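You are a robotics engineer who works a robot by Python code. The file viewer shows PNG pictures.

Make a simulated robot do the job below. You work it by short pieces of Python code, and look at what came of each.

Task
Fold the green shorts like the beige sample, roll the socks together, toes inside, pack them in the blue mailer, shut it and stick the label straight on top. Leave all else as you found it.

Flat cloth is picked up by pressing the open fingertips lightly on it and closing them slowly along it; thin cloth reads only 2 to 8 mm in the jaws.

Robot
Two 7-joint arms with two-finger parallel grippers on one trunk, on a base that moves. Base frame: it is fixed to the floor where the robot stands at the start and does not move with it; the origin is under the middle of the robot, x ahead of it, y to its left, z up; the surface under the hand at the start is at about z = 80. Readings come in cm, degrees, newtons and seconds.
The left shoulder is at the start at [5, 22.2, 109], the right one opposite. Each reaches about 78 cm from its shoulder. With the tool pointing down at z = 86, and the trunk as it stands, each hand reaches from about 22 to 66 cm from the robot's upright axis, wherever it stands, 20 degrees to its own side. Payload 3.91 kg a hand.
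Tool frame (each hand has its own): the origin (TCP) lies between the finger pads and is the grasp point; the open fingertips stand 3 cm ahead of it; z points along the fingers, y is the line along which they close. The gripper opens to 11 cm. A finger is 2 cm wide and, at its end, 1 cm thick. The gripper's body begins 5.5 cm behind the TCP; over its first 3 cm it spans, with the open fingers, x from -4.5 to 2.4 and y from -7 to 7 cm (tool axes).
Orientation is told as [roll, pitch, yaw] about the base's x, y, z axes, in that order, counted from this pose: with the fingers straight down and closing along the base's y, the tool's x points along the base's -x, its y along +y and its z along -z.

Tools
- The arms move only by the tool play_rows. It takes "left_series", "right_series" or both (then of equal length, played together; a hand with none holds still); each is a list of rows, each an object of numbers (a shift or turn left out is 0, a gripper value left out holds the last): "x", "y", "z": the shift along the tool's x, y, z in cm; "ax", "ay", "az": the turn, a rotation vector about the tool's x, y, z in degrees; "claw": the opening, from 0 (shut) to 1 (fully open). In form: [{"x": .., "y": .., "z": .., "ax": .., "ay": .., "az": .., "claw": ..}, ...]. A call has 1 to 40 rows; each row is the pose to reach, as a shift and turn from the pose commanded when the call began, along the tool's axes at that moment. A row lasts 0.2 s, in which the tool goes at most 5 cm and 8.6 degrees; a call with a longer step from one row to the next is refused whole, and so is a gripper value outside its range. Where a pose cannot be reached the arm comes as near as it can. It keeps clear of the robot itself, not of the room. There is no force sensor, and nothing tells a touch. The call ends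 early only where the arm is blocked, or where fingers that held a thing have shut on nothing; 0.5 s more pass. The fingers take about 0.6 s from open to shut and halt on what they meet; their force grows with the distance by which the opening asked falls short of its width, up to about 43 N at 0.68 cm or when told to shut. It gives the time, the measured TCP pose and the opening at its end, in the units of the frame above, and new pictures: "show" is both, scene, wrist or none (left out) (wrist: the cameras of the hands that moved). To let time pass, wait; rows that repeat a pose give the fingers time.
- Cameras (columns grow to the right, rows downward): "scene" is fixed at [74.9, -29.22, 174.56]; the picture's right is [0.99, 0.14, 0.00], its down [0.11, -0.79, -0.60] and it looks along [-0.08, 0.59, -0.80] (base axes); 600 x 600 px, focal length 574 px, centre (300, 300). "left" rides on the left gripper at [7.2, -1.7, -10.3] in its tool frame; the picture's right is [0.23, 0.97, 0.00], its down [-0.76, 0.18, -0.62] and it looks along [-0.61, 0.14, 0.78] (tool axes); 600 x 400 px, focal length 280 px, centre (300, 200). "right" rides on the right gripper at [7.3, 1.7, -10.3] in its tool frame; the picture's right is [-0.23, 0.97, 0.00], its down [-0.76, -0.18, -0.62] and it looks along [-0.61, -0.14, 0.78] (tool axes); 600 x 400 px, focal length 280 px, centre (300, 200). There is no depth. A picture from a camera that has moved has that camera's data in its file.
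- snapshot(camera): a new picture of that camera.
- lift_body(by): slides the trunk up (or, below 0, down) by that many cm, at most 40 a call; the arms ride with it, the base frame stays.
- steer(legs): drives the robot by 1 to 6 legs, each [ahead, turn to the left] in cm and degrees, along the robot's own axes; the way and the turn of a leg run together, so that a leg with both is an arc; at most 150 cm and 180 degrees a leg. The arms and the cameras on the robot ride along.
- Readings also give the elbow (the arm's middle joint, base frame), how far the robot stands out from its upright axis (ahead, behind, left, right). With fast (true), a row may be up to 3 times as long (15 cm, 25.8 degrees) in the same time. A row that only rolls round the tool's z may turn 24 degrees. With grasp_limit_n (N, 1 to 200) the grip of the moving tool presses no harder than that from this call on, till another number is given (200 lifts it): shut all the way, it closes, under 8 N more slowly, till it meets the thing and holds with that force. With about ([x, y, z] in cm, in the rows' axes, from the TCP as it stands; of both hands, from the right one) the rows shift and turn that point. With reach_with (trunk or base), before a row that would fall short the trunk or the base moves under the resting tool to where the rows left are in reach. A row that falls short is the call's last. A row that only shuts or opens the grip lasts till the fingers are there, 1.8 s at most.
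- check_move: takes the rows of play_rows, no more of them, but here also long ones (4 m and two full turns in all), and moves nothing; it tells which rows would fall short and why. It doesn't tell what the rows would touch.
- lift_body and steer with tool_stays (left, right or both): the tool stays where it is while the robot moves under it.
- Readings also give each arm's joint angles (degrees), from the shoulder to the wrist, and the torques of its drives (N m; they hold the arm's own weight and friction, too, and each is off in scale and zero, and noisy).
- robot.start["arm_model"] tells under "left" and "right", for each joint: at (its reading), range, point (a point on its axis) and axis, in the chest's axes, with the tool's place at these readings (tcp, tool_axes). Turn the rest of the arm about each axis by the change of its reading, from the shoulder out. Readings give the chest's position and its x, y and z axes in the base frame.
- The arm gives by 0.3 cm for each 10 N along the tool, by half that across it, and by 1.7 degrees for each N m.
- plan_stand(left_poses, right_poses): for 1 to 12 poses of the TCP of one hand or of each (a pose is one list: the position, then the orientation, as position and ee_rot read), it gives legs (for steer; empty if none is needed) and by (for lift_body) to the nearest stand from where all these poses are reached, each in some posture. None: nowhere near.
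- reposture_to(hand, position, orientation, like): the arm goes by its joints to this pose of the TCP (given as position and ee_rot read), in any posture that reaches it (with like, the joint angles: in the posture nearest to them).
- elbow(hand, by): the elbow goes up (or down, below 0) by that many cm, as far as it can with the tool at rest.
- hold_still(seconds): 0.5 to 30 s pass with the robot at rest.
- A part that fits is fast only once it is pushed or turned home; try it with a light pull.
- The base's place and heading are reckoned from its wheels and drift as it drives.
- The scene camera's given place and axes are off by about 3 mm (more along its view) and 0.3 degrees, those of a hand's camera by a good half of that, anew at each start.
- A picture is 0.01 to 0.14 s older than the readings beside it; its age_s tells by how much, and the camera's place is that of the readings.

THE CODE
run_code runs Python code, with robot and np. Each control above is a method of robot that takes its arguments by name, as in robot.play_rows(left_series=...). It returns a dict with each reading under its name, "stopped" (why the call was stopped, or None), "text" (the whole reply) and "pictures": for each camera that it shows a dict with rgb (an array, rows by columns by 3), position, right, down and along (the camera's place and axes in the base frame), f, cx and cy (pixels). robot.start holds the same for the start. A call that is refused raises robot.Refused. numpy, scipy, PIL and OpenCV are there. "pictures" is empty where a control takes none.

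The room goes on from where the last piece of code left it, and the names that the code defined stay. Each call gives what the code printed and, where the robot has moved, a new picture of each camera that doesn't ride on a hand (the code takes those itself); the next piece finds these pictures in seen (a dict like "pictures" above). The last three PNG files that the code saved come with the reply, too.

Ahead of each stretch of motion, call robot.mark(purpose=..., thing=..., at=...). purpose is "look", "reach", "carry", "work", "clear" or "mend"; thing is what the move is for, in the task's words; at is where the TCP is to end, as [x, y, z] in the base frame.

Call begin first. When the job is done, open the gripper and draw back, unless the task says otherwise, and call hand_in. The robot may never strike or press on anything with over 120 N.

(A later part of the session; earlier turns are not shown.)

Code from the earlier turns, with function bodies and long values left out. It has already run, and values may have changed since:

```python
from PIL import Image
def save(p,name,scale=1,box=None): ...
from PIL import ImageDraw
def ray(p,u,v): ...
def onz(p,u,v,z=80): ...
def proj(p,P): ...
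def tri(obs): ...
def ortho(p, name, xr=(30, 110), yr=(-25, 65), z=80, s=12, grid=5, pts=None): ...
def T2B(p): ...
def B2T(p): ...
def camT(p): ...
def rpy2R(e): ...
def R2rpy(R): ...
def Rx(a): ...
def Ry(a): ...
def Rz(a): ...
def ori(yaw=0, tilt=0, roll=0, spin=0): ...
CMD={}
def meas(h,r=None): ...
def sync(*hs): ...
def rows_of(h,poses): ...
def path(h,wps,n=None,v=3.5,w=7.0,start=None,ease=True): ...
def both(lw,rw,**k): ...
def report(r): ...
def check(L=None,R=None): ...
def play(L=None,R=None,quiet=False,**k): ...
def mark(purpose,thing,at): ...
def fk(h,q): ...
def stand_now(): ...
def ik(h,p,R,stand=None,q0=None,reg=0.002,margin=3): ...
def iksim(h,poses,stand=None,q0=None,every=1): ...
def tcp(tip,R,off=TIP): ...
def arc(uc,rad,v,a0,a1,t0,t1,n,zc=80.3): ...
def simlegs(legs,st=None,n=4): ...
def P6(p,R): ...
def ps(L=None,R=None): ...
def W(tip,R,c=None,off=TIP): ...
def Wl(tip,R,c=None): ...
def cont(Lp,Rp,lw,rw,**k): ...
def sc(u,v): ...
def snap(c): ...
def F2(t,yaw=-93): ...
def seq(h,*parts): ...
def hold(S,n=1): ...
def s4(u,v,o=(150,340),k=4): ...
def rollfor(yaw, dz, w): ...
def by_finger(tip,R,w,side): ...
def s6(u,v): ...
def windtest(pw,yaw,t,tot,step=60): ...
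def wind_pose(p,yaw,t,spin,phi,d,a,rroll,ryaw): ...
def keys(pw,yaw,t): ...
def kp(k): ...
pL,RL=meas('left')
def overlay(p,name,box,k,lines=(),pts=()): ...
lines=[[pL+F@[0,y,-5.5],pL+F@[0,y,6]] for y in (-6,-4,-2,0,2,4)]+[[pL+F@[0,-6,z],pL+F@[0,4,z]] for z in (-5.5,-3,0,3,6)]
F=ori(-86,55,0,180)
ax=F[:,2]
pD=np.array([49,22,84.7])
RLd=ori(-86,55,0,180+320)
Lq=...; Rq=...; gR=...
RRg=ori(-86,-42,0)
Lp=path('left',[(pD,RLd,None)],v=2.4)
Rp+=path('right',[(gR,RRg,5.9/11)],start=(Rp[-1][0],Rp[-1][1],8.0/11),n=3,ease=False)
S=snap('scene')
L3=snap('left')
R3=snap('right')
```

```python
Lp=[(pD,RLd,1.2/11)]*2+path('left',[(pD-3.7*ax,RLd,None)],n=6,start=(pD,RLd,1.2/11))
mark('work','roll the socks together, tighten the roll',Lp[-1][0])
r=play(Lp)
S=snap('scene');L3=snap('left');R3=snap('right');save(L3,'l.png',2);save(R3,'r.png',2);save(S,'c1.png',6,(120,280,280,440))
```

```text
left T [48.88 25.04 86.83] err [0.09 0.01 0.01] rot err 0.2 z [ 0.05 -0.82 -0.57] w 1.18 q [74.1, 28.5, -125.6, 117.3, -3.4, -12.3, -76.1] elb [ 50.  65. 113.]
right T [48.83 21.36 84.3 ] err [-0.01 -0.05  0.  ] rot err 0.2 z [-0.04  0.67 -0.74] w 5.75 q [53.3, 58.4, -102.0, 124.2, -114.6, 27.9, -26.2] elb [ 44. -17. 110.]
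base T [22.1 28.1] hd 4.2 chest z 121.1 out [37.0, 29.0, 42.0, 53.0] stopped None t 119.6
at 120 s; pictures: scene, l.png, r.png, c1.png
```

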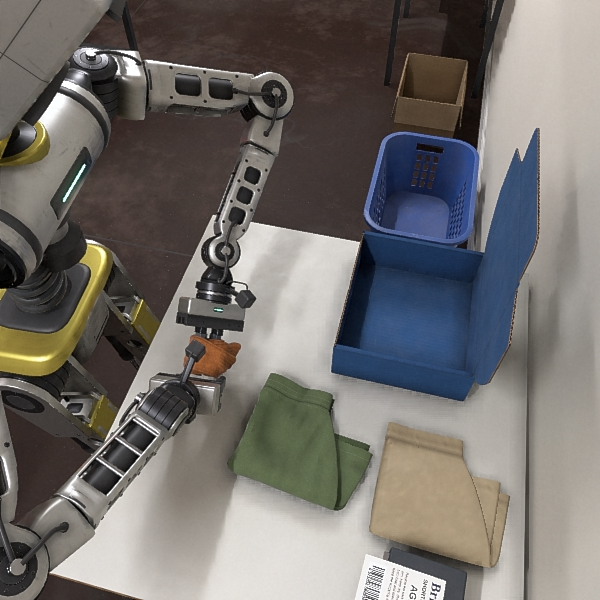

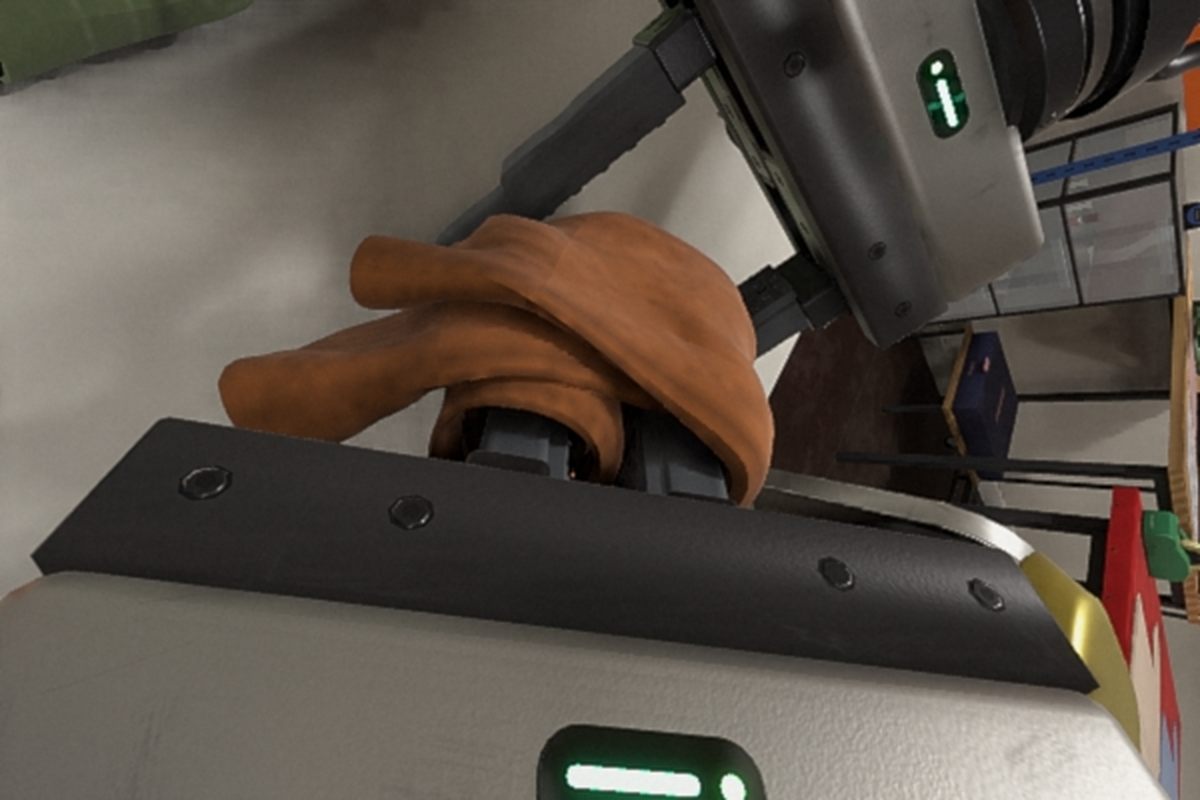

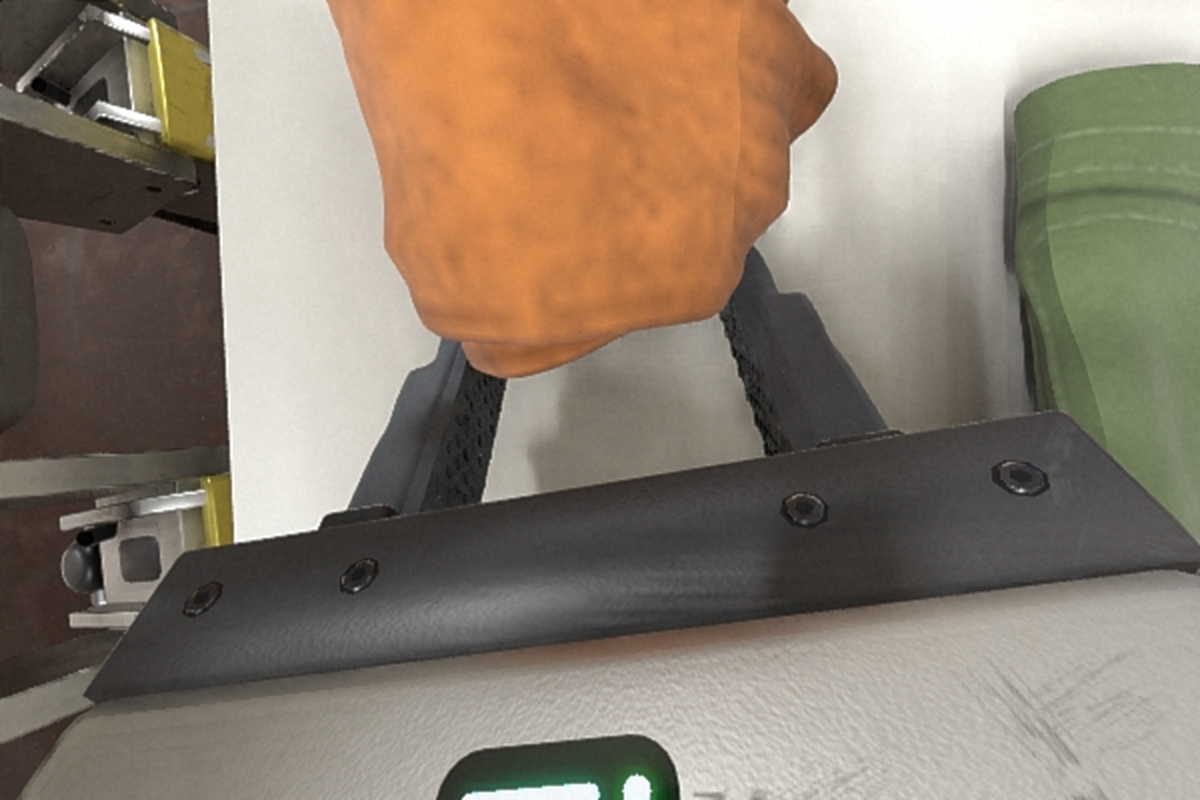

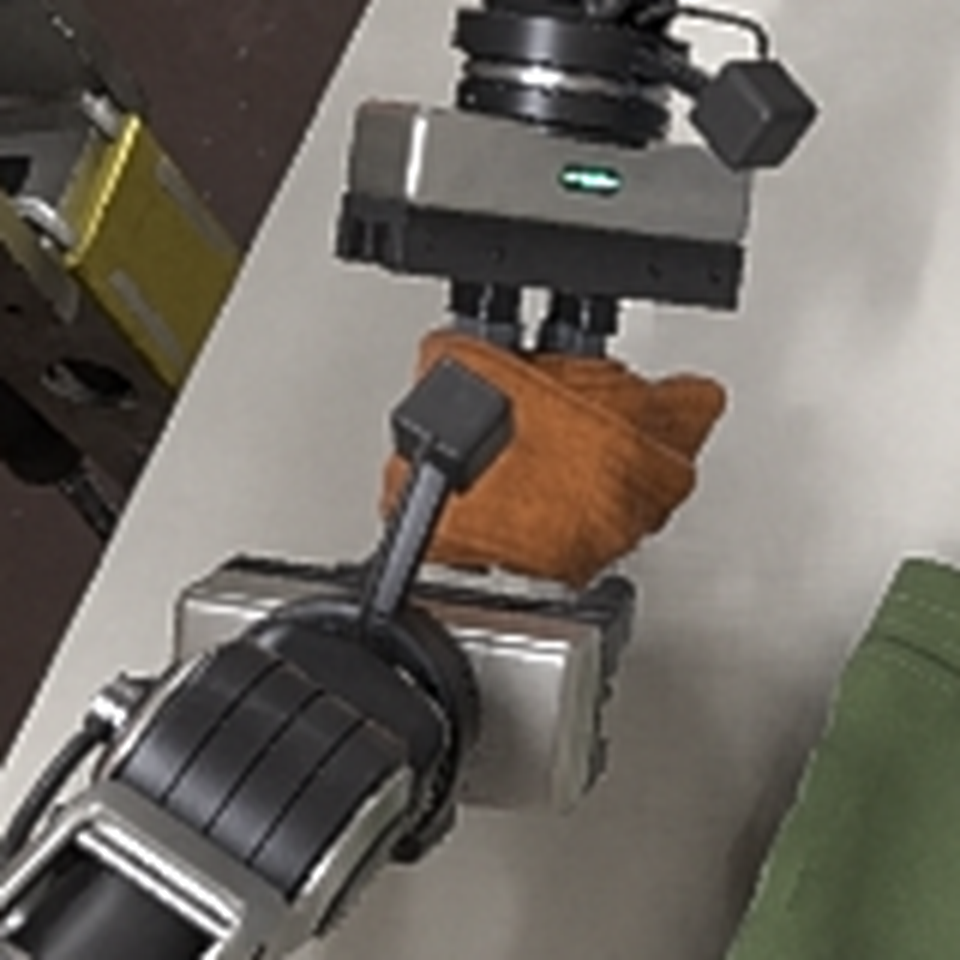

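```python
F2_=ori(-86,18,0,180);ax2=F2_[:,2];R18=ori(-86,18,0,180+320)
pS=np.array([49,24.5,83.9])
Lp=path('left',[(CMD['left'][0]+[0,0.3,0.5],ori(-86,45,0,180+320),0.7/11),(pS,R18,None)],w=5)
Rp=path('right',[(gR-3*RRg[:,2],RRg,8.4/11),(np.array([49.5,10.5,91]),ori(-86,-55,0),None)],n=len(Lp))
Lp+=path('left',[(pS-3.9*ax2,R18,None)],n=7,start=(pS,R18,0.7/11))
check(Lp,Rp+[Rp[-1]]*(len(Lp)-len(Rp)));iksim('left',Lp,every=4);
```

```text
every row is in reach
left 0 [48.8 25.1 86.9] [  76   28 -127  118   -2  -14  -76] 0.0 0.0 elb [ 50.  65. 113.] wr [48. 40. 98.]
left 4 [48.8 25.3 87. ] [  95   10 -138  120   19  -22  -72] 0.0 0.0 elb [ 55.  56. 122.] wr [ 48.  37. 102.]
left 8 [49.  24.6 84.2] [ 104  -13 -144  113   47  -19  -76] 0.0 0.0 elb [ 54.  45. 127.] wr [ 49.  31. 102.]
left 12 [49.  25.  85.4] [ 108  -13 -143  114   52  -19  -79] 0.0 0.0 elb [ 54.  45. 128.] wr [ 49.  31. 103.]
left 16 [48.9 25.7 87.6] [ 112  -12 -142  118   53  -17  -79] 0.0 0.0 elb [ 53.  45. 131.] wr [ 49.  32. 106.]
at 120 s; pictures: scene
```

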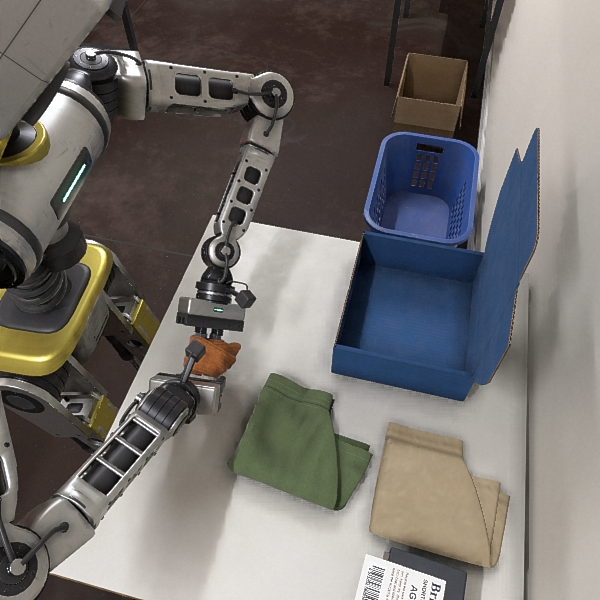

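```python
mark('mend','sock roll, slide it down the fingers',Lp[-1][0])
r=play(Lp,Rp)
S=snap('scene');L3=snap('left');R3=snap('right');save(L3,'l.png',2);save(R3,'r.png',2);save(S,'c1.png',6,(120,280,280,440))
```

```text
left T [48.89 25.69 87.57] err [-0.02 -0.01 -0.04] rot err 0.3 z [ 0.02 -0.31 -0.95] w 0.73 q [107.4, -6.1, -138.6, 117.7, 60.5, -23.2, -91.5] elb [ 54.  48. 128.]
right T [49.52 10.47 91.07] err [ 0.02 -0.03  0.07] rot err 0.4 z [-0.05  0.82 -0.58] w 8.44 q [52.1, 84.7, -94.8, 123.8, -46.9, 34.5, -97.1] elb [ 35. -23. 118.]
base T [22.1 28.1] hd 4.2 chest z 121.17 out [40.0, 29.0, 29.0, 58.0] stopped None t 123.6
at 125 s; pictures: scene, l.png, r.png, c1.png
```

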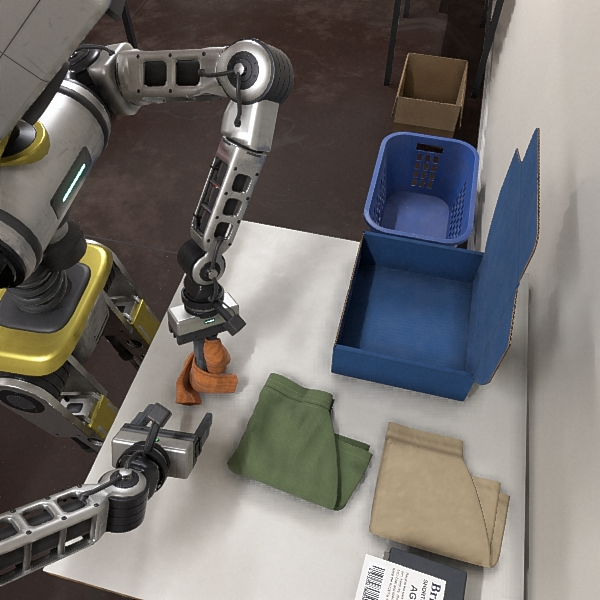

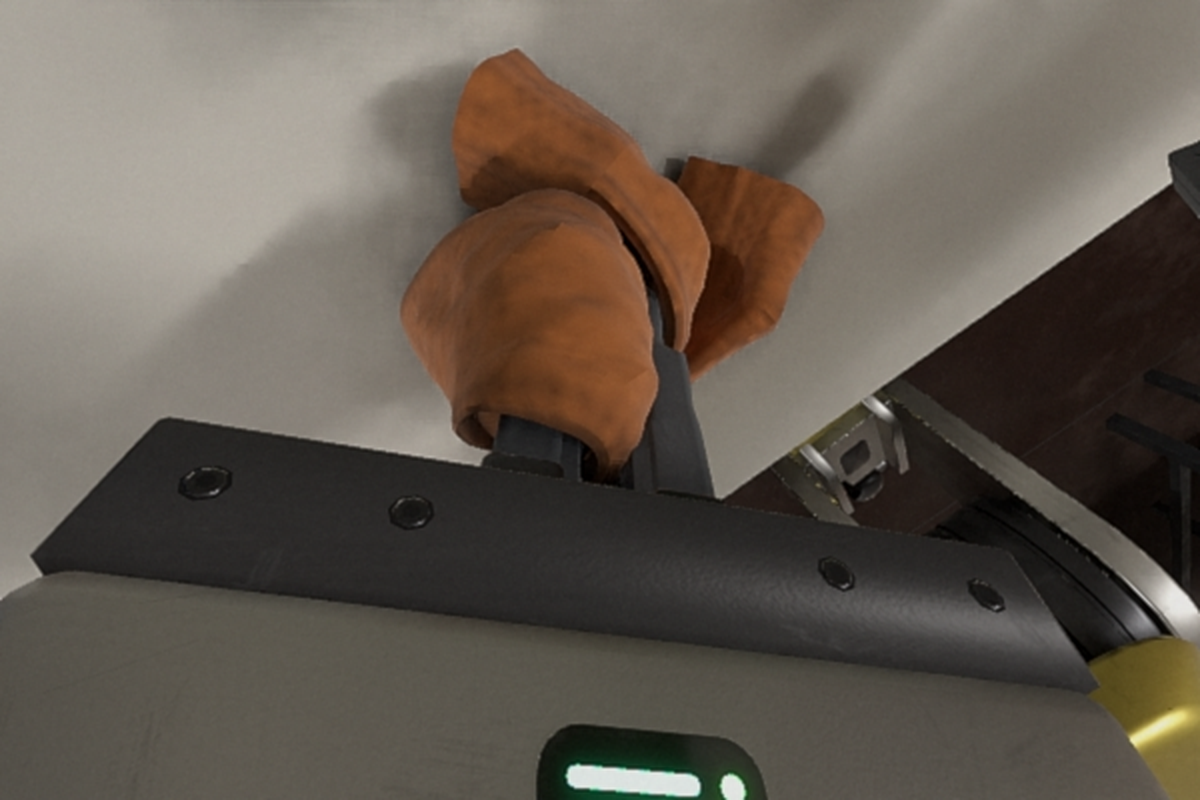

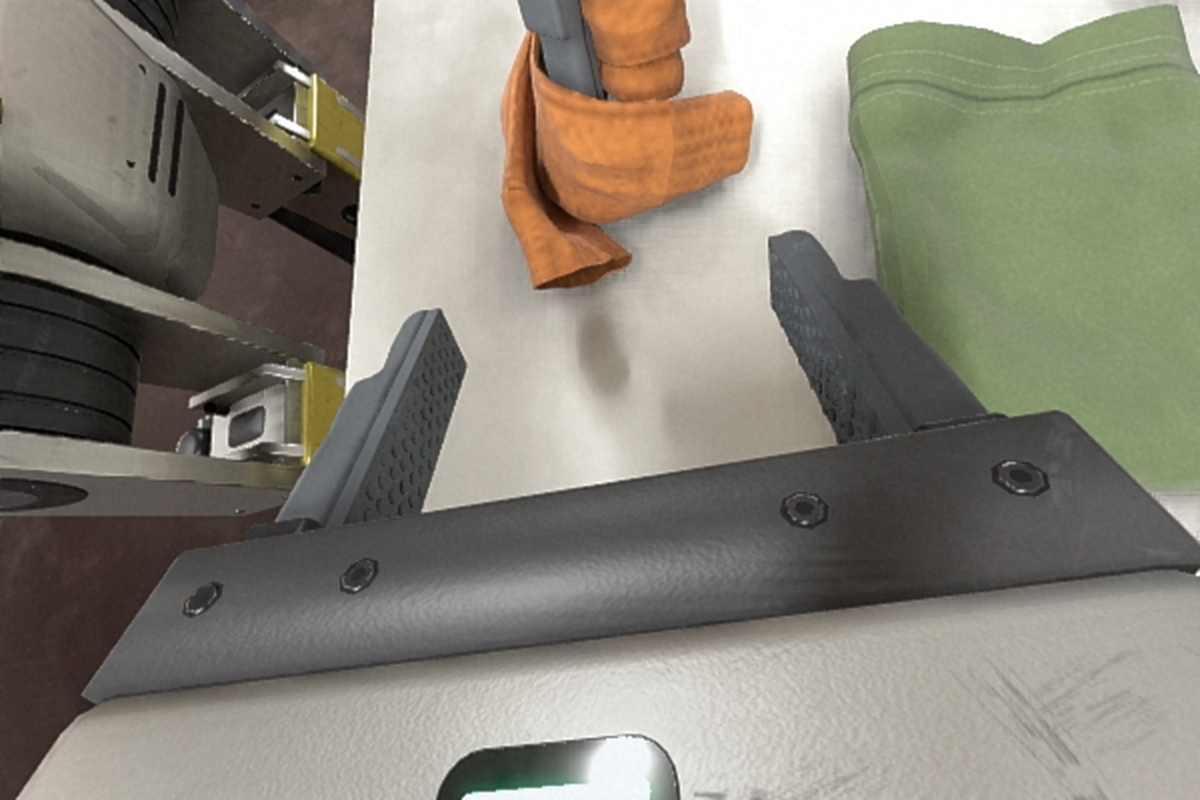

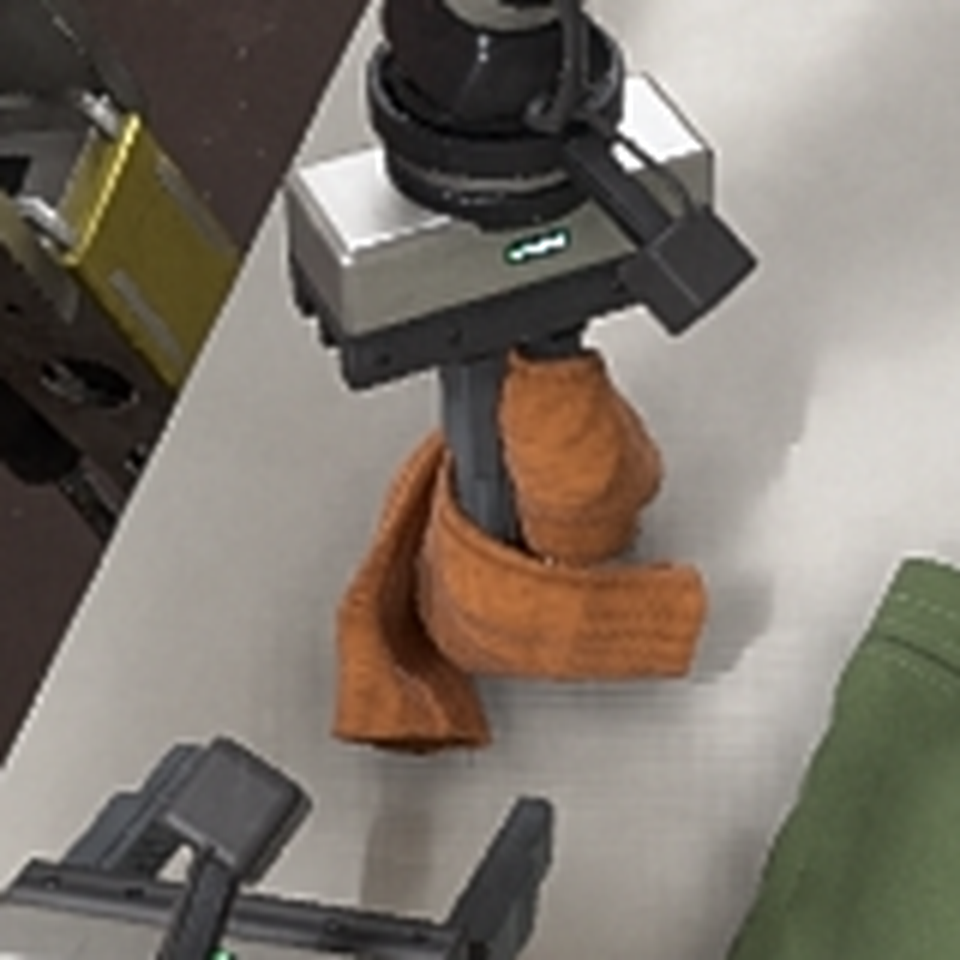

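```python
p_,R_=CMD['left']
Lp=[(p_,R_,1.5/11),(p_,R_,2.2/11),(p_,R_,None),(p_,R_,None)]
mark('mend','socks, let the toes slide to the fingertips',p_)
r=play(Lp)
S=snap('scene');L3=snap('left');R3=snap('right');save(L3,'l.png',2);save(R3,'r.png',2);save(S,'c1.png',6,(120,280,280,440))
```

```text
left T [48.9  25.68 87.56] err [-0.01 -0.02 -0.05] rot err 0.3 z [ 0.02 -0.31 -0.95] w 2.25 q [107.4, -6.2, -138.6, 117.7, 60.5, -23.2, -91.5] elb [ 54.  48. 128.]
right T [49.52 10.47 91.07] err [ 0.02 -0.03  0.07] rot err 0.3 z [-0.06  0.82 -0.58] w 8.44 q [52.1, 84.7, -94.8, 123.8, -46.9, 34.5, -97.1] elb [ 35. -23. 118.]
base T [22.1 28.1] hd 4.2 chest z 121.17 out [40.0, 29.0, 29.0, 58.0] stopped None t 136.3
at 136 s; pictures: scene, l.png, r.png, c1.png
```

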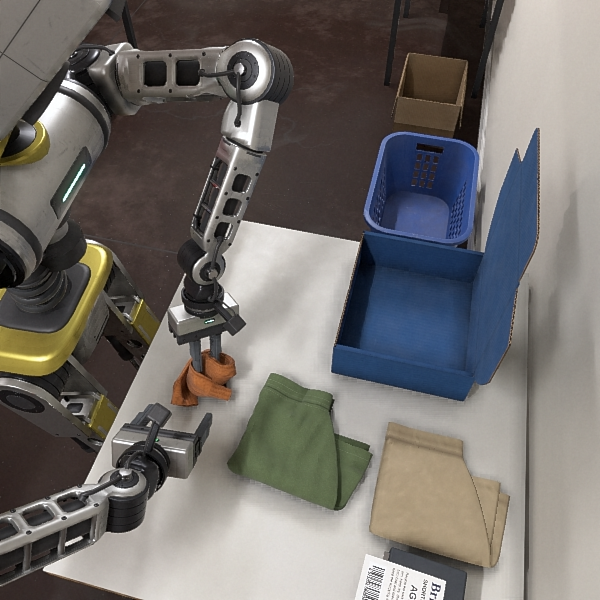

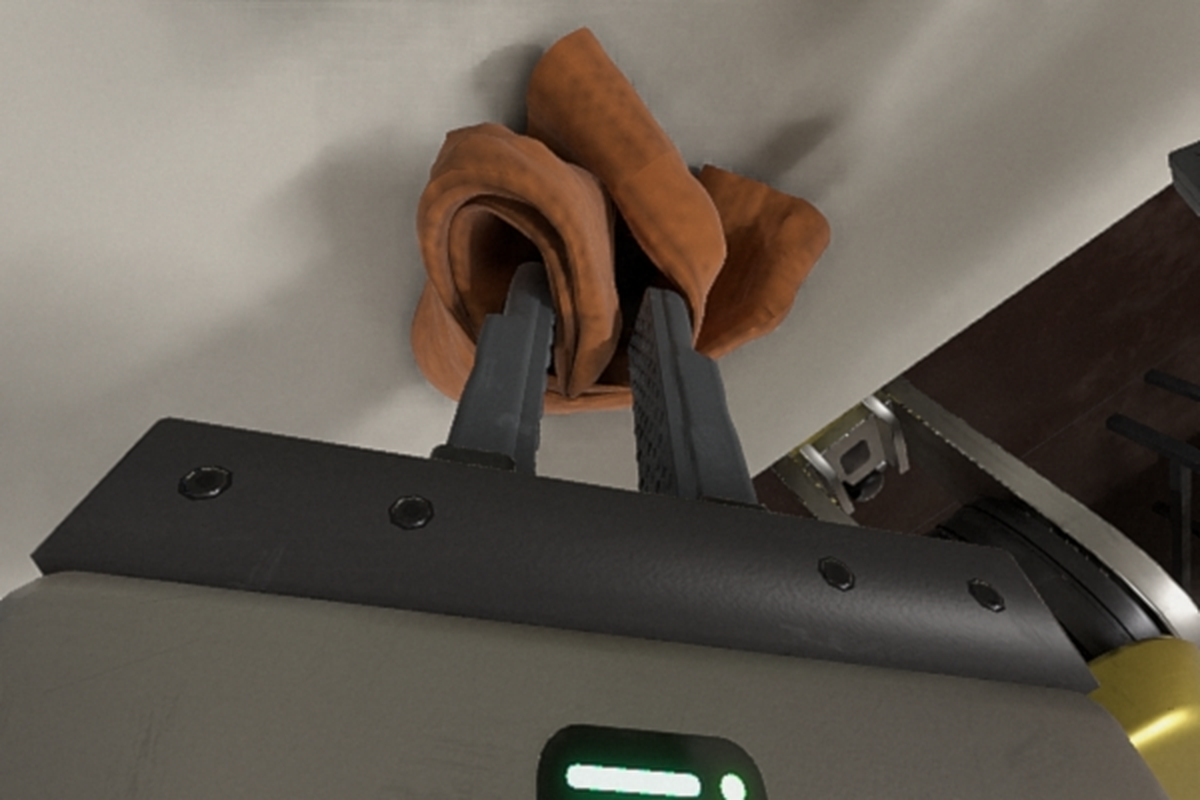

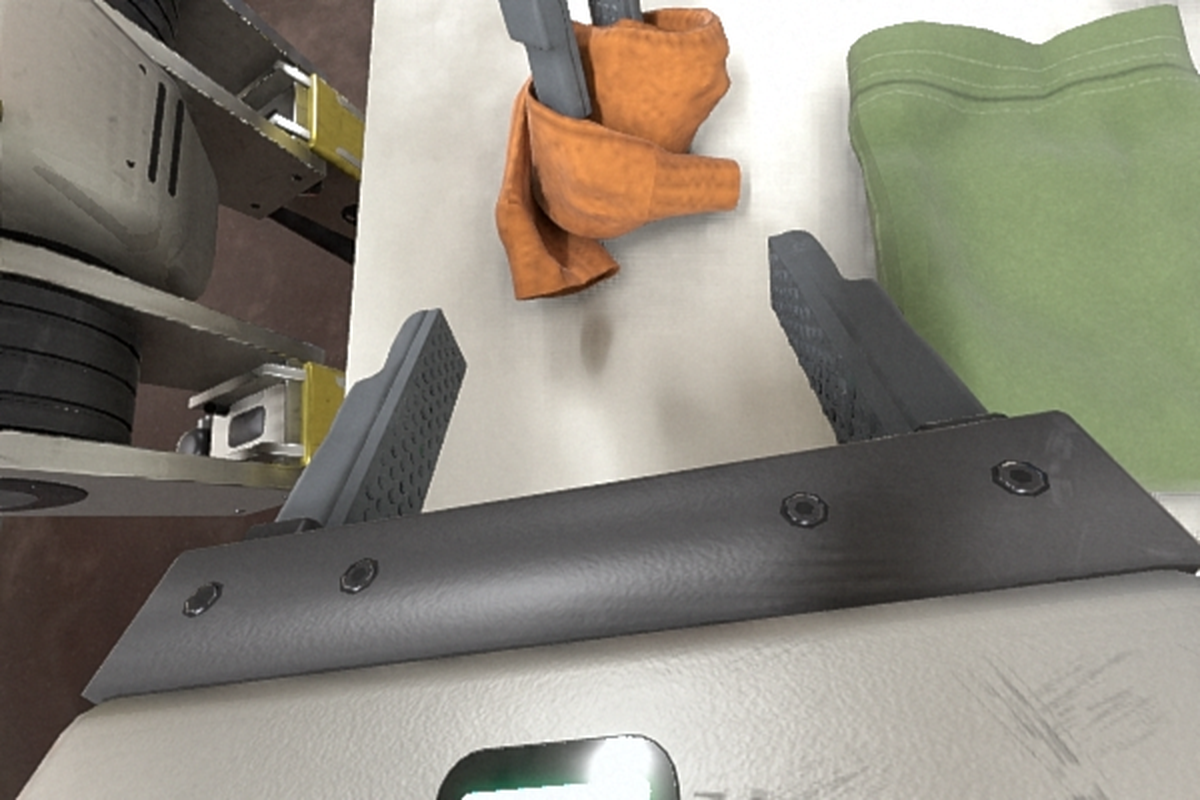

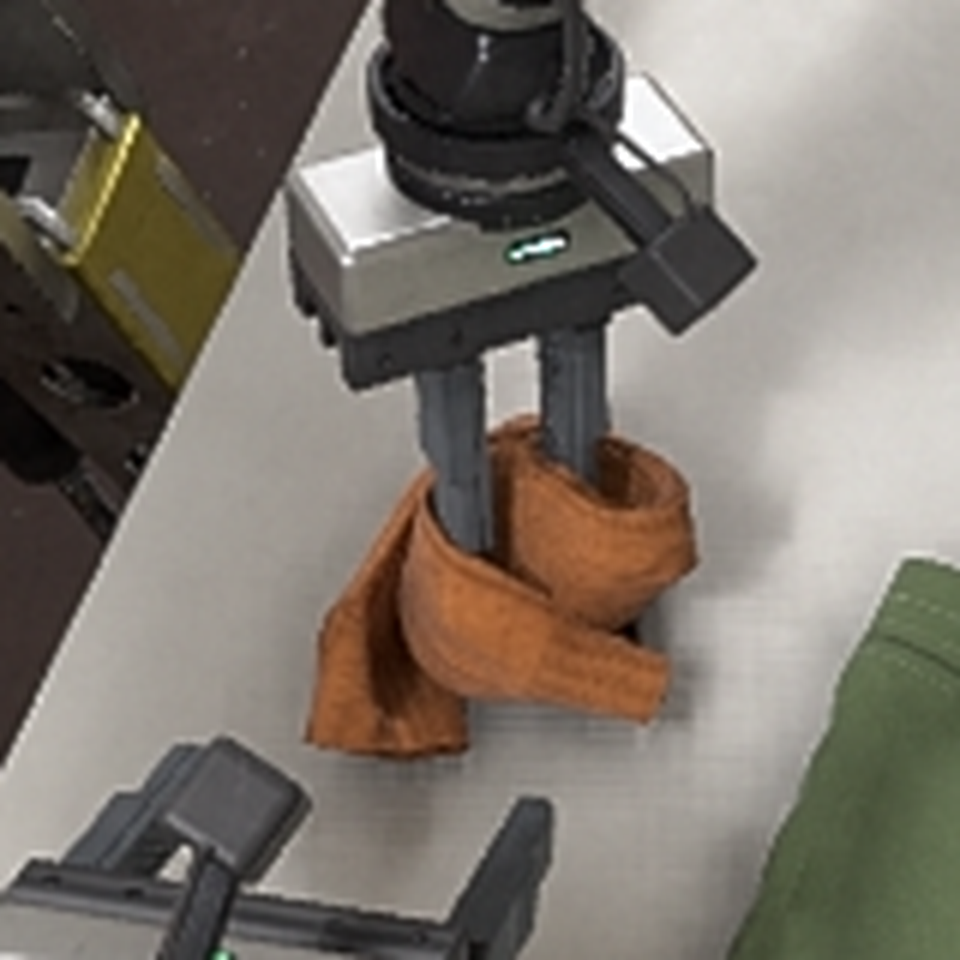

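```python
pL,RL=meas('left')
def s6(u,v): return (120+u/6,280+v/6)
for nm,obs in [('ear',[(S,*s6(527,418)),(L3,568/2,396/2)]),('top outer',[(S,*s6(590,515)),(L3,545/2,190/2),(R3,660/2,38/2)]),('far',[(S,*s6(688,500)),(R3,722/2,25/2)]),('inner cuff',[(S,*s6(668,660)),(R3,738/2,160/2)]),('outer cuff',[(S,*s6(465,750)),(R3,620/2,268/2),(L3,707/2,165/2)])]:
    X,e=tri(obs);print(nm,np.round(X,1),np.round(RL.T@(X-pL),1),e)
lines=[[pL+RL@[x,-0.7,-3],pL+RL@[x,-0.7,6]] for x in (-3,-1,1,3)]+[[pL+RL@[-3,-0.7,z],pL+RL@[3,-0.7,z]] for z in (-2,0,2,4,6)]
overlay(S,'c1.png',(165,325,245,410),11,lines,[(pL+RL@[-3,-0.7,z],z) for z in (-2,0,2,4,6)]+[(pL+RL@[3,-0.7,-3],'x3')])
overlay(R3,'r.png',(230,0,400,160),6,lines,[(pL+RL@[-3,-0.7,z],z) for z in (-2,0,2,4,6)])
```

```text
ear [48.9 26.6 87.5] [-0.7 -0.6 -0.2] [0.05, 0.05]
top outer [52.  24.3 87. ] [ 3.  -1.4  1. ] [0.45, 0.67, 0.24]
far [54.1 25.8 85.9] [ 3.1 -4.2  1.6] [0.18, 0.18]
inner cuff [54.4 22.  83. ] [ 5.2 -2.4  5.6] [0.17, 0.17]
outer cuff [48.9 19.1 80.5] [2.8 3.  8.8] [0.23, 0.16, 0.09]
at 136 s; pictures: c1.png, r.png
```

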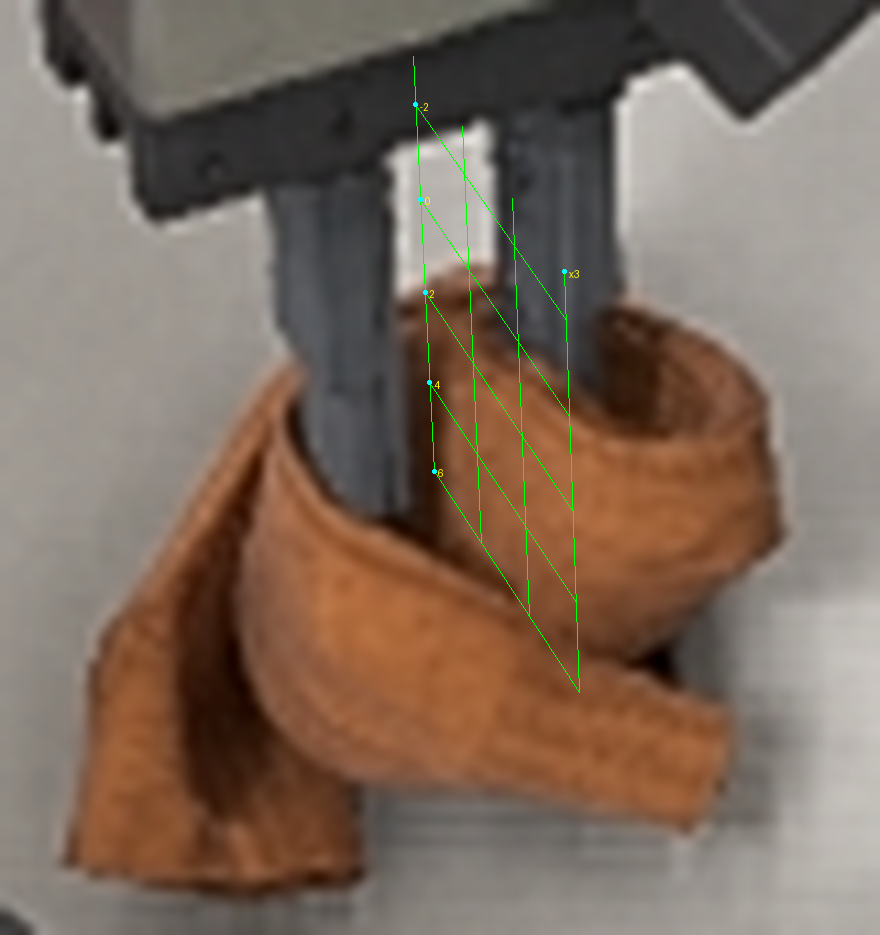

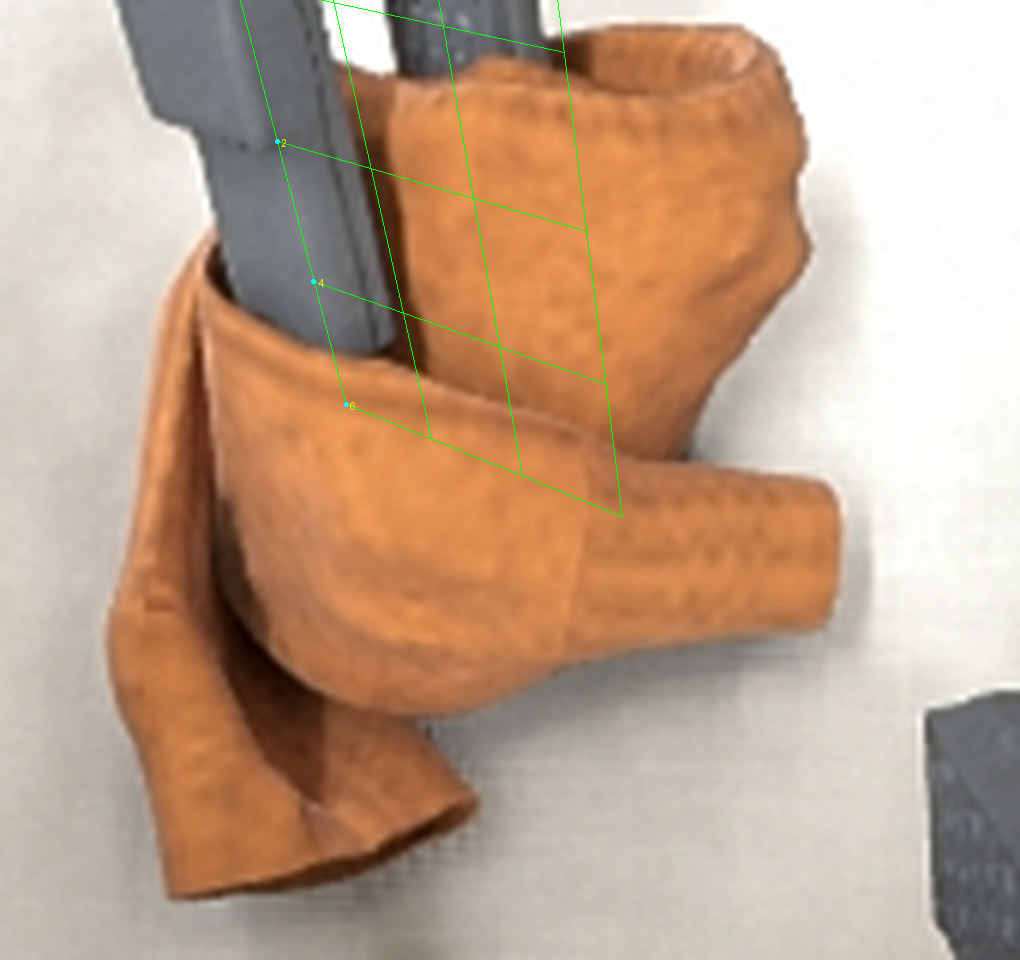

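```python
p_,R_=CMD['left'];p1=p_+R_@np.array([1.2,-0.5,1.4])
Lp=path('left',[(p1,R_,None)],n=3)
Lp+=path('left',[(p1,R_,0)],n=3,ease=False,start=(p1,R_,2.2/11));Lp=hold(Lp)
Rup=ori(-88,22,0,180+378)
Lp+=path('left',[(p1+[0.5,1.5,7],ori(-86,18,0,180+325),None),(np.array([55,33,112]),Rup,None)],start=(p1,R_,0.0),v=3.0)
print(len(Lp));c=check(Lp);iksim('left',Lp,every=5)
if 'every row' in c['text']:
    mark('mend','socks, lift by the toes to wind again',Lp[-1][0])
    r=play(Lp)
    S=snap('scene');L3=snap('left');R3=snap('right');save(L3,'l.png',2);save(R3,'r.png',1.5);save(S,'c1.png',5,(150,150,350,350))
```

```text
20
left hand would fall short: row 16, 17, 18, 19, 20 (row 16: joint 7 at its end (1 is at the shoulder); short by 1.1 cm and 3.0 degrees; another posture of the arm reaches the last pose; with reach_with the robot looks for a place from which the rows are in reach)
left 0 [49.3 25.4 87.3] [ 107   -7 -139  116   61  -23  -92] 0.0 0.0 elb [ 54.  48. 128.] wr [ 49.  31. 105.]
left 5 [50.1 24.8 86.5] [ 107   -9 -140  113   63  -21  -94] 0.0 0.0 elb [ 54.  47. 128.] wr [ 50.  31. 105.]
left 10 [50.7 26.5 94.2] [ 124   -6 -138  122   88  -15 -118] 0.0 0.0 elb [ 51.  48. 136.] wr [ 50.  32. 112.]
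left 15 [ 53.1  30.4 106.4] [  94   29  -88  128   90  -72 -169] 0.77 3.9 elb [ 51.  65. 123.] wr [ 51.  37. 124.]
left 16 [ 53.7  31.3 108.6] [  98   30  -86  130   90  -73 -169] 1.85 9.0 elb [ 51.  66. 125.] wr [ 50.  37. 126.]
left 17 [ 54.4  32.2 110.5] [ 102   31  -87  132   90  -72 -169] 2.92 14.0 elb [ 50.  66. 127.] wr [ 48.  37. 127.]
left 18 [ 54.8  32.8 111.6] [ 114   31  -97  135   90  -62 -169] 3.53 17.3 elb [ 49.  66. 132.] wr [ 47.  38. 128.]
left 19 [ 55.  33. 112.] [ 156   11 -144  138   87   -3 -169] 3.53 17.8 elb [ 38.  56. 147.] wr [ 48.  41. 125.]
at 136 s; pictures: scene
```

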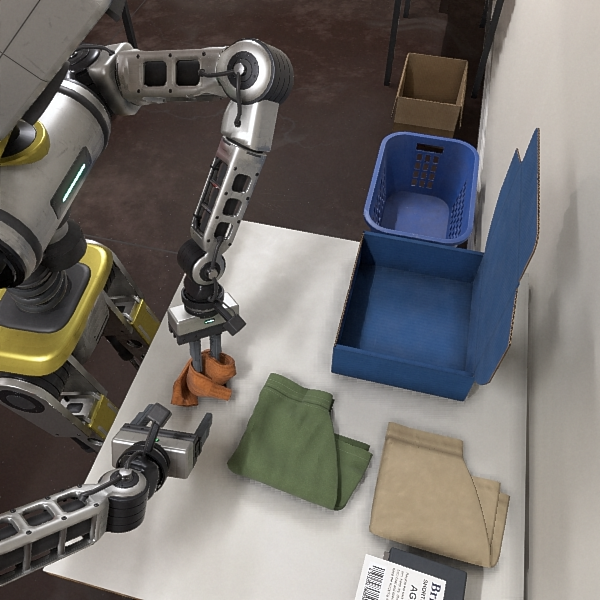

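```python
def Lw(p,y,t,s,c=None): return (np.array(p,float),ori(y,t,0,180+s),c)
Lp=path('left',[(p1,R_,None)],n=3)
Lp+=path('left',[(p1,R_,0)],n=3,ease=False,start=(p1,R_,2.2/11));Lp=hold(Lp)
Lp+=path('left',[Lw(p1+[0.5,1.5,7],-86,18,305),Lw([55,37,110],-88,20,240)],start=(p1,R_,0.0),v=3.2,w=7.8)
pB=Lp[-1]
L2=[Lw([55,37,110],-88,20,s) for s in np.linspace(240,30,13)[1:]]
L2+=path('left',[Lw([55,40,111],-95,40,-25),Lw([55,37,114],-92,70,-40),Lw([56,33,118],-88,100,-40)],start=L2[-1],w=7.8)
print(len(Lp),len(L2));check(Lp[6::2]+L2[::2]+L2[-1:]);q=iksim('left',Lp+L2,every=5)
```

```text
20 31
every row is in reach
left 0 [49.3 25.4 87.3] [ 107   -7 -139  116   61  -23  -92] 0.0 0.0 elb [ 54.  48. 128.] wr [ 49.  31. 105.]
left 5 [50.1 24.8 86.5] [ 107   -9 -140  113   63  -21  -94] 0.0 0.0 elb [ 54.  47. 128.] wr [ 50.  31. 105.]
left 10 [50.8 26.7 94.6] [ 120    0 -134  122   87  -22  -96] 0.0 0.0 elb [ 52.  51. 135.] wr [ 50.  33. 113.]
left 15 [ 53.1  32.5 105.8] [ 131   24 -126  126  119  -38  -93] 0.0 0.0 elb [ 46.  63. 139.] wr [ 53.  39. 124.]
left 20 [ 55.  37. 110.] [ 140   32 -131  124  133  -44  -73] 0.0 0.0 elb [ 42.  66. 140.] wr [ 55.  43. 128.]
left 25 [ 55.  37. 110.] [ 151   21 -144  124  155  -36   -4] 0.0 0.0 elb [ 40.  61. 145.] wr [ 55.  43. 128.]
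left 30 [ 55.  37. 110.] [ 151   21 -144  124  155  -36   84] 0.0 0.0 elb [ 40.  61. 145.] wr [ 55.  43. 128.]
left 35 [ 55.   38.8 110.1] [ 147   31 -144  124  154  -40  111] 0.0 0.0 elb [ 40.  66. 142.] wr [ 56.  47. 127.]
left 40 [ 55.   40.  111.1] [ 142   45 -144  124  160  -40  133] 0.0 0.0 elb [ 38.  72. 137.] wr [ 56.  53. 125.]
left 45 [ 55.1  36.3 114.7] [ 93  65 -98 126 161 -35 141] 0.0 0.0 elb [ 38.  78. 122.] wr [ 55.  55. 119.]
left 50 [ 56.  33. 118.] [ 50  54 -57 125 161 -30 135] 0.0 0.0 elb [ 39.  75. 110.] wr [ 55.  52. 115.]
at 136 s; pictures: scene
```

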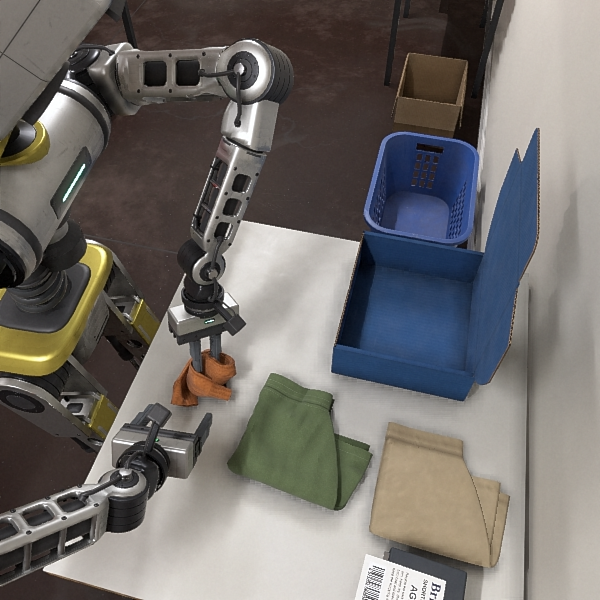

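```python
mark('mend','socks, lift by the toes to wind again',Lp[-1][0])
r=play(Lp)
S=snap('scene');L3=snap('left');R3=snap('right');save(L3,'l.png',2);save(R3,'r.png',1.5);save(S,'c1.png',5,(150,150,350,350))
```

```text
left T [ 55.09  36.99 110.  ] err [ 0.09 -0.01 -0.  ] rot err 0.3 z [ 0.01 -0.34 -0.94] w 0.36 q [131.8, 36.7, -121.9, 123.9, 124.7, -51.2, -83.4] elb [ 43.  68. 137.]
right T [49.52 10.48 91.08] err [ 0.02 -0.02  0.08] rot err 0.3 z [-0.06  0.82 -0.58] w 8.44 q [52.2, 84.8, -94.8, 123.9, -46.9, 34.6, -97.0] elb [ 35. -23. 118.]
base T [22.1 28.1] hd 4.2 chest z 121.11 out [42.0, 29.0, 46.0, 58.0] stopped None t 141.3
at 143 s; pictures: scene, l.png, r.png, c1.png
```

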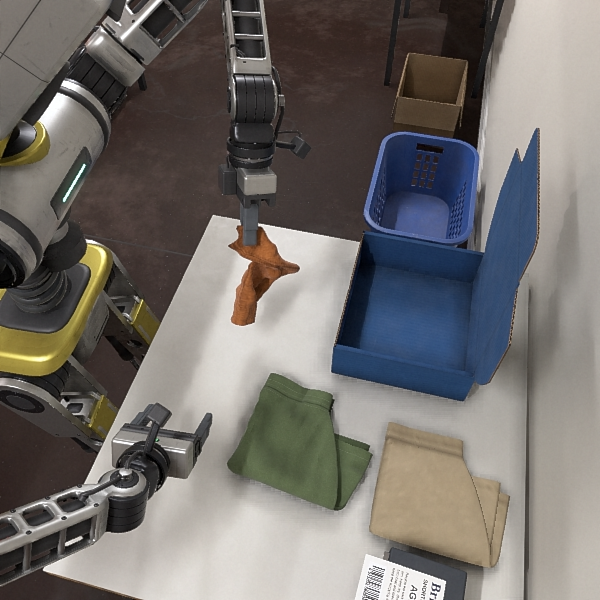

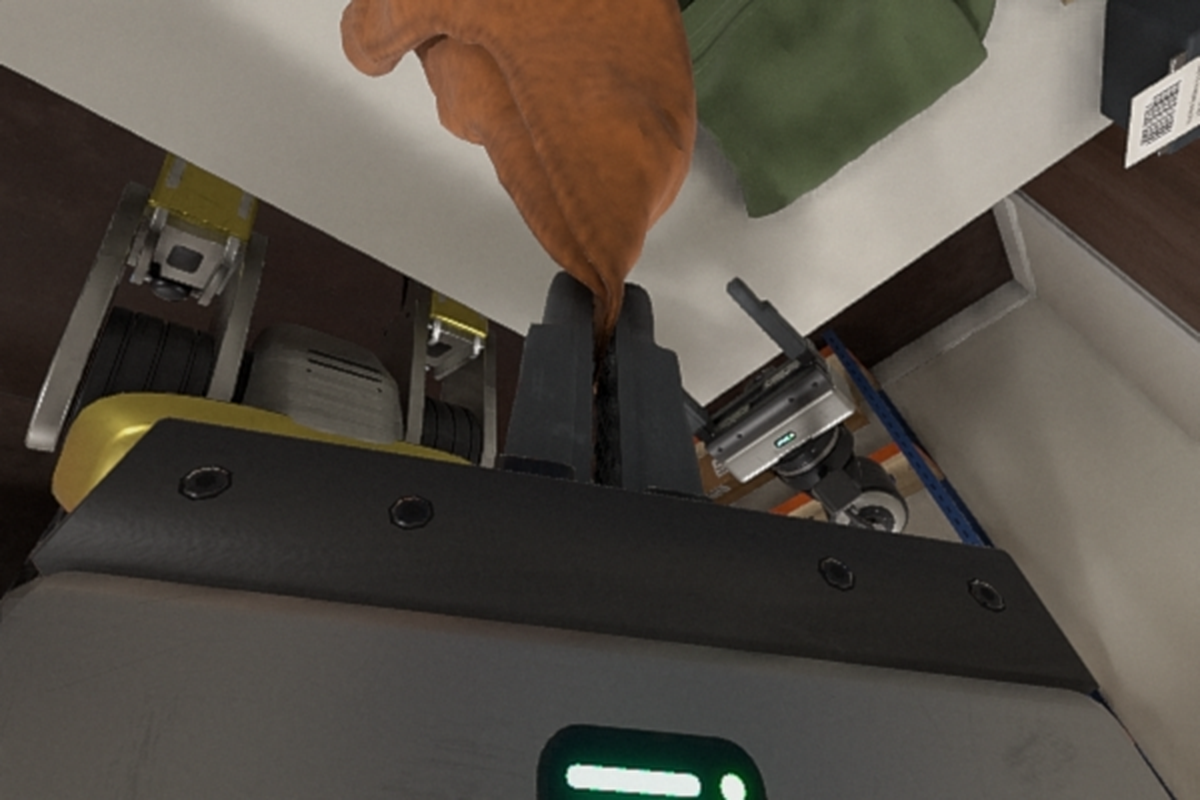

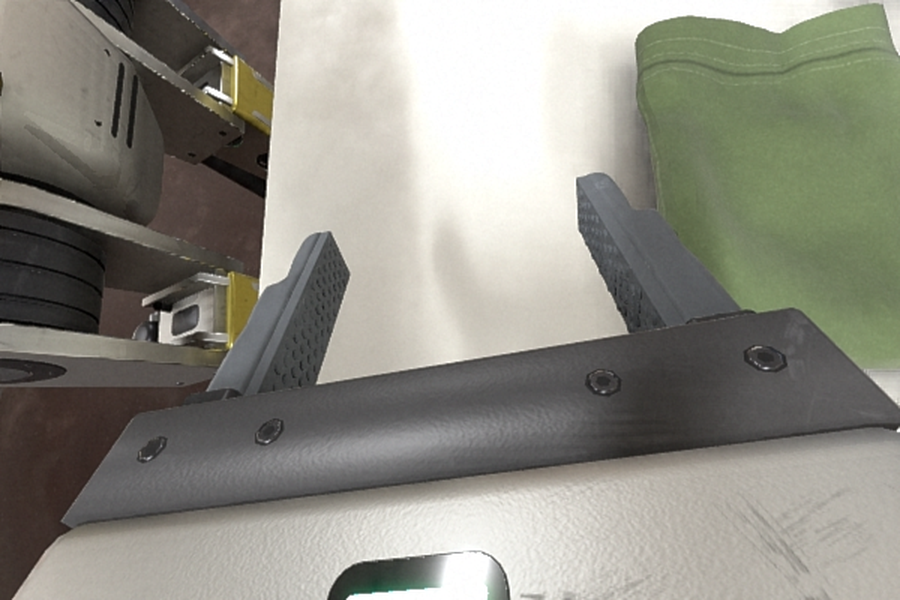

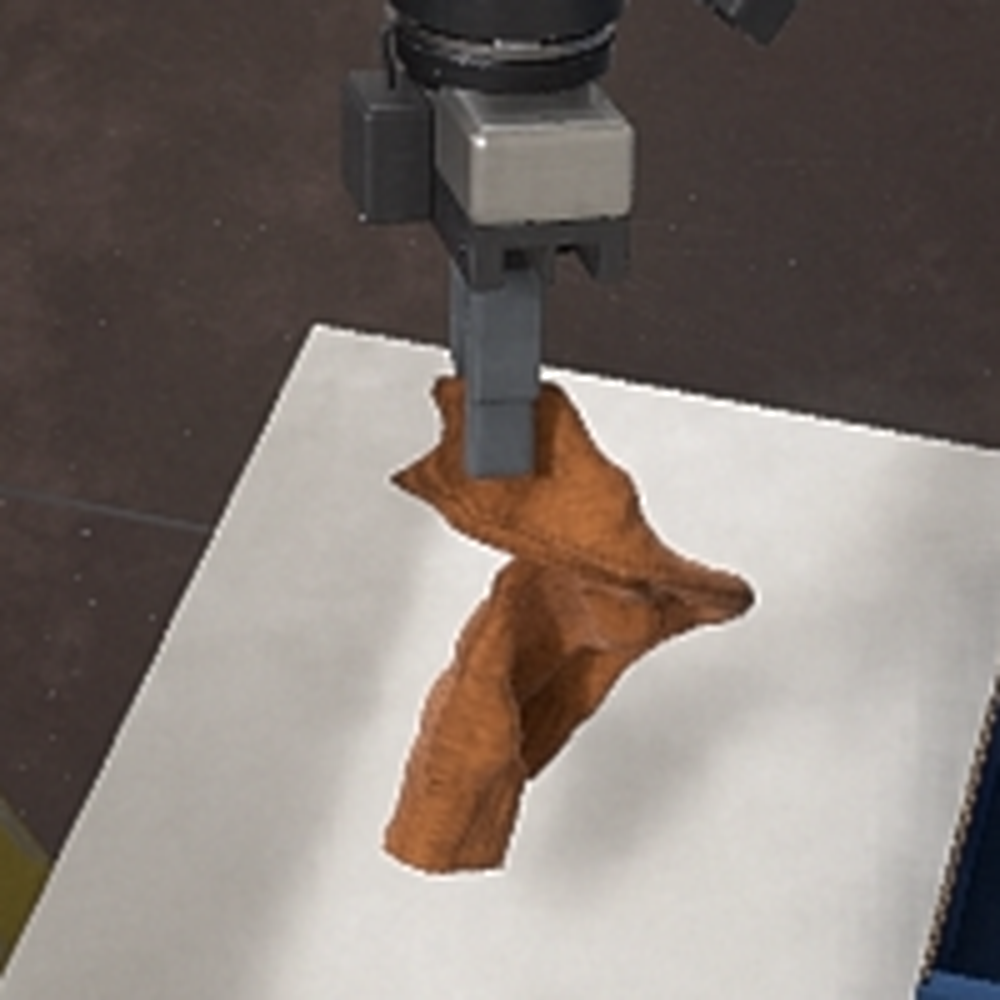

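```python
L2=[Lw([55,37,110],-88,20,s) for s in np.linspace(240,30,13)[1:]]
L2+=path('left',[Lw([55,40,111],-95,40,-28),Lw([55,37,114],-92,70,-55),Lw([56,33,118],-88,102,-66)],start=L2[-1],w=7.8)
print(len(L2));c=check(L2)
if 'every row' in c['text']:
    mark('mend','socks, level the hand to wind again',L2[-1][0])
    r=play(L2)
    S=snap('scene');L3=snap('left');R3=snap('right');save(L3,'l.png',2);save(R3,'r.png',1.5);save(S,'c1.png',5,(150,130,350,330))
```

```text
33
every row is in reach
left T [ 56.18  32.96 117.97] err [ 0.18 -0.04 -0.03] rot err 0.4 z [ 0.04 -0.98  0.21] w 0.36 q [48.5, 53.5, -57.2, 124.4, 164.4, -29.5, 157.2] elb [ 39.  75. 109.]
right T [49.52 10.46 91.06] err [ 0.02 -0.04  0.06] rot err 0.3 z [-0.06  0.82 -0.58] w 8.44 q [52.4, 84.8, -95.0, 123.8, -46.9, 34.6, -97.0] elb [ 35. -23. 118.]
base T [22.1 28.1] hd 4.2 chest z 121.13 out [44.0, 29.0, 52.0, 58.0] stopped None t 150.4
at 152 s; pictures: scene, l.png, r.png, c1.png
```

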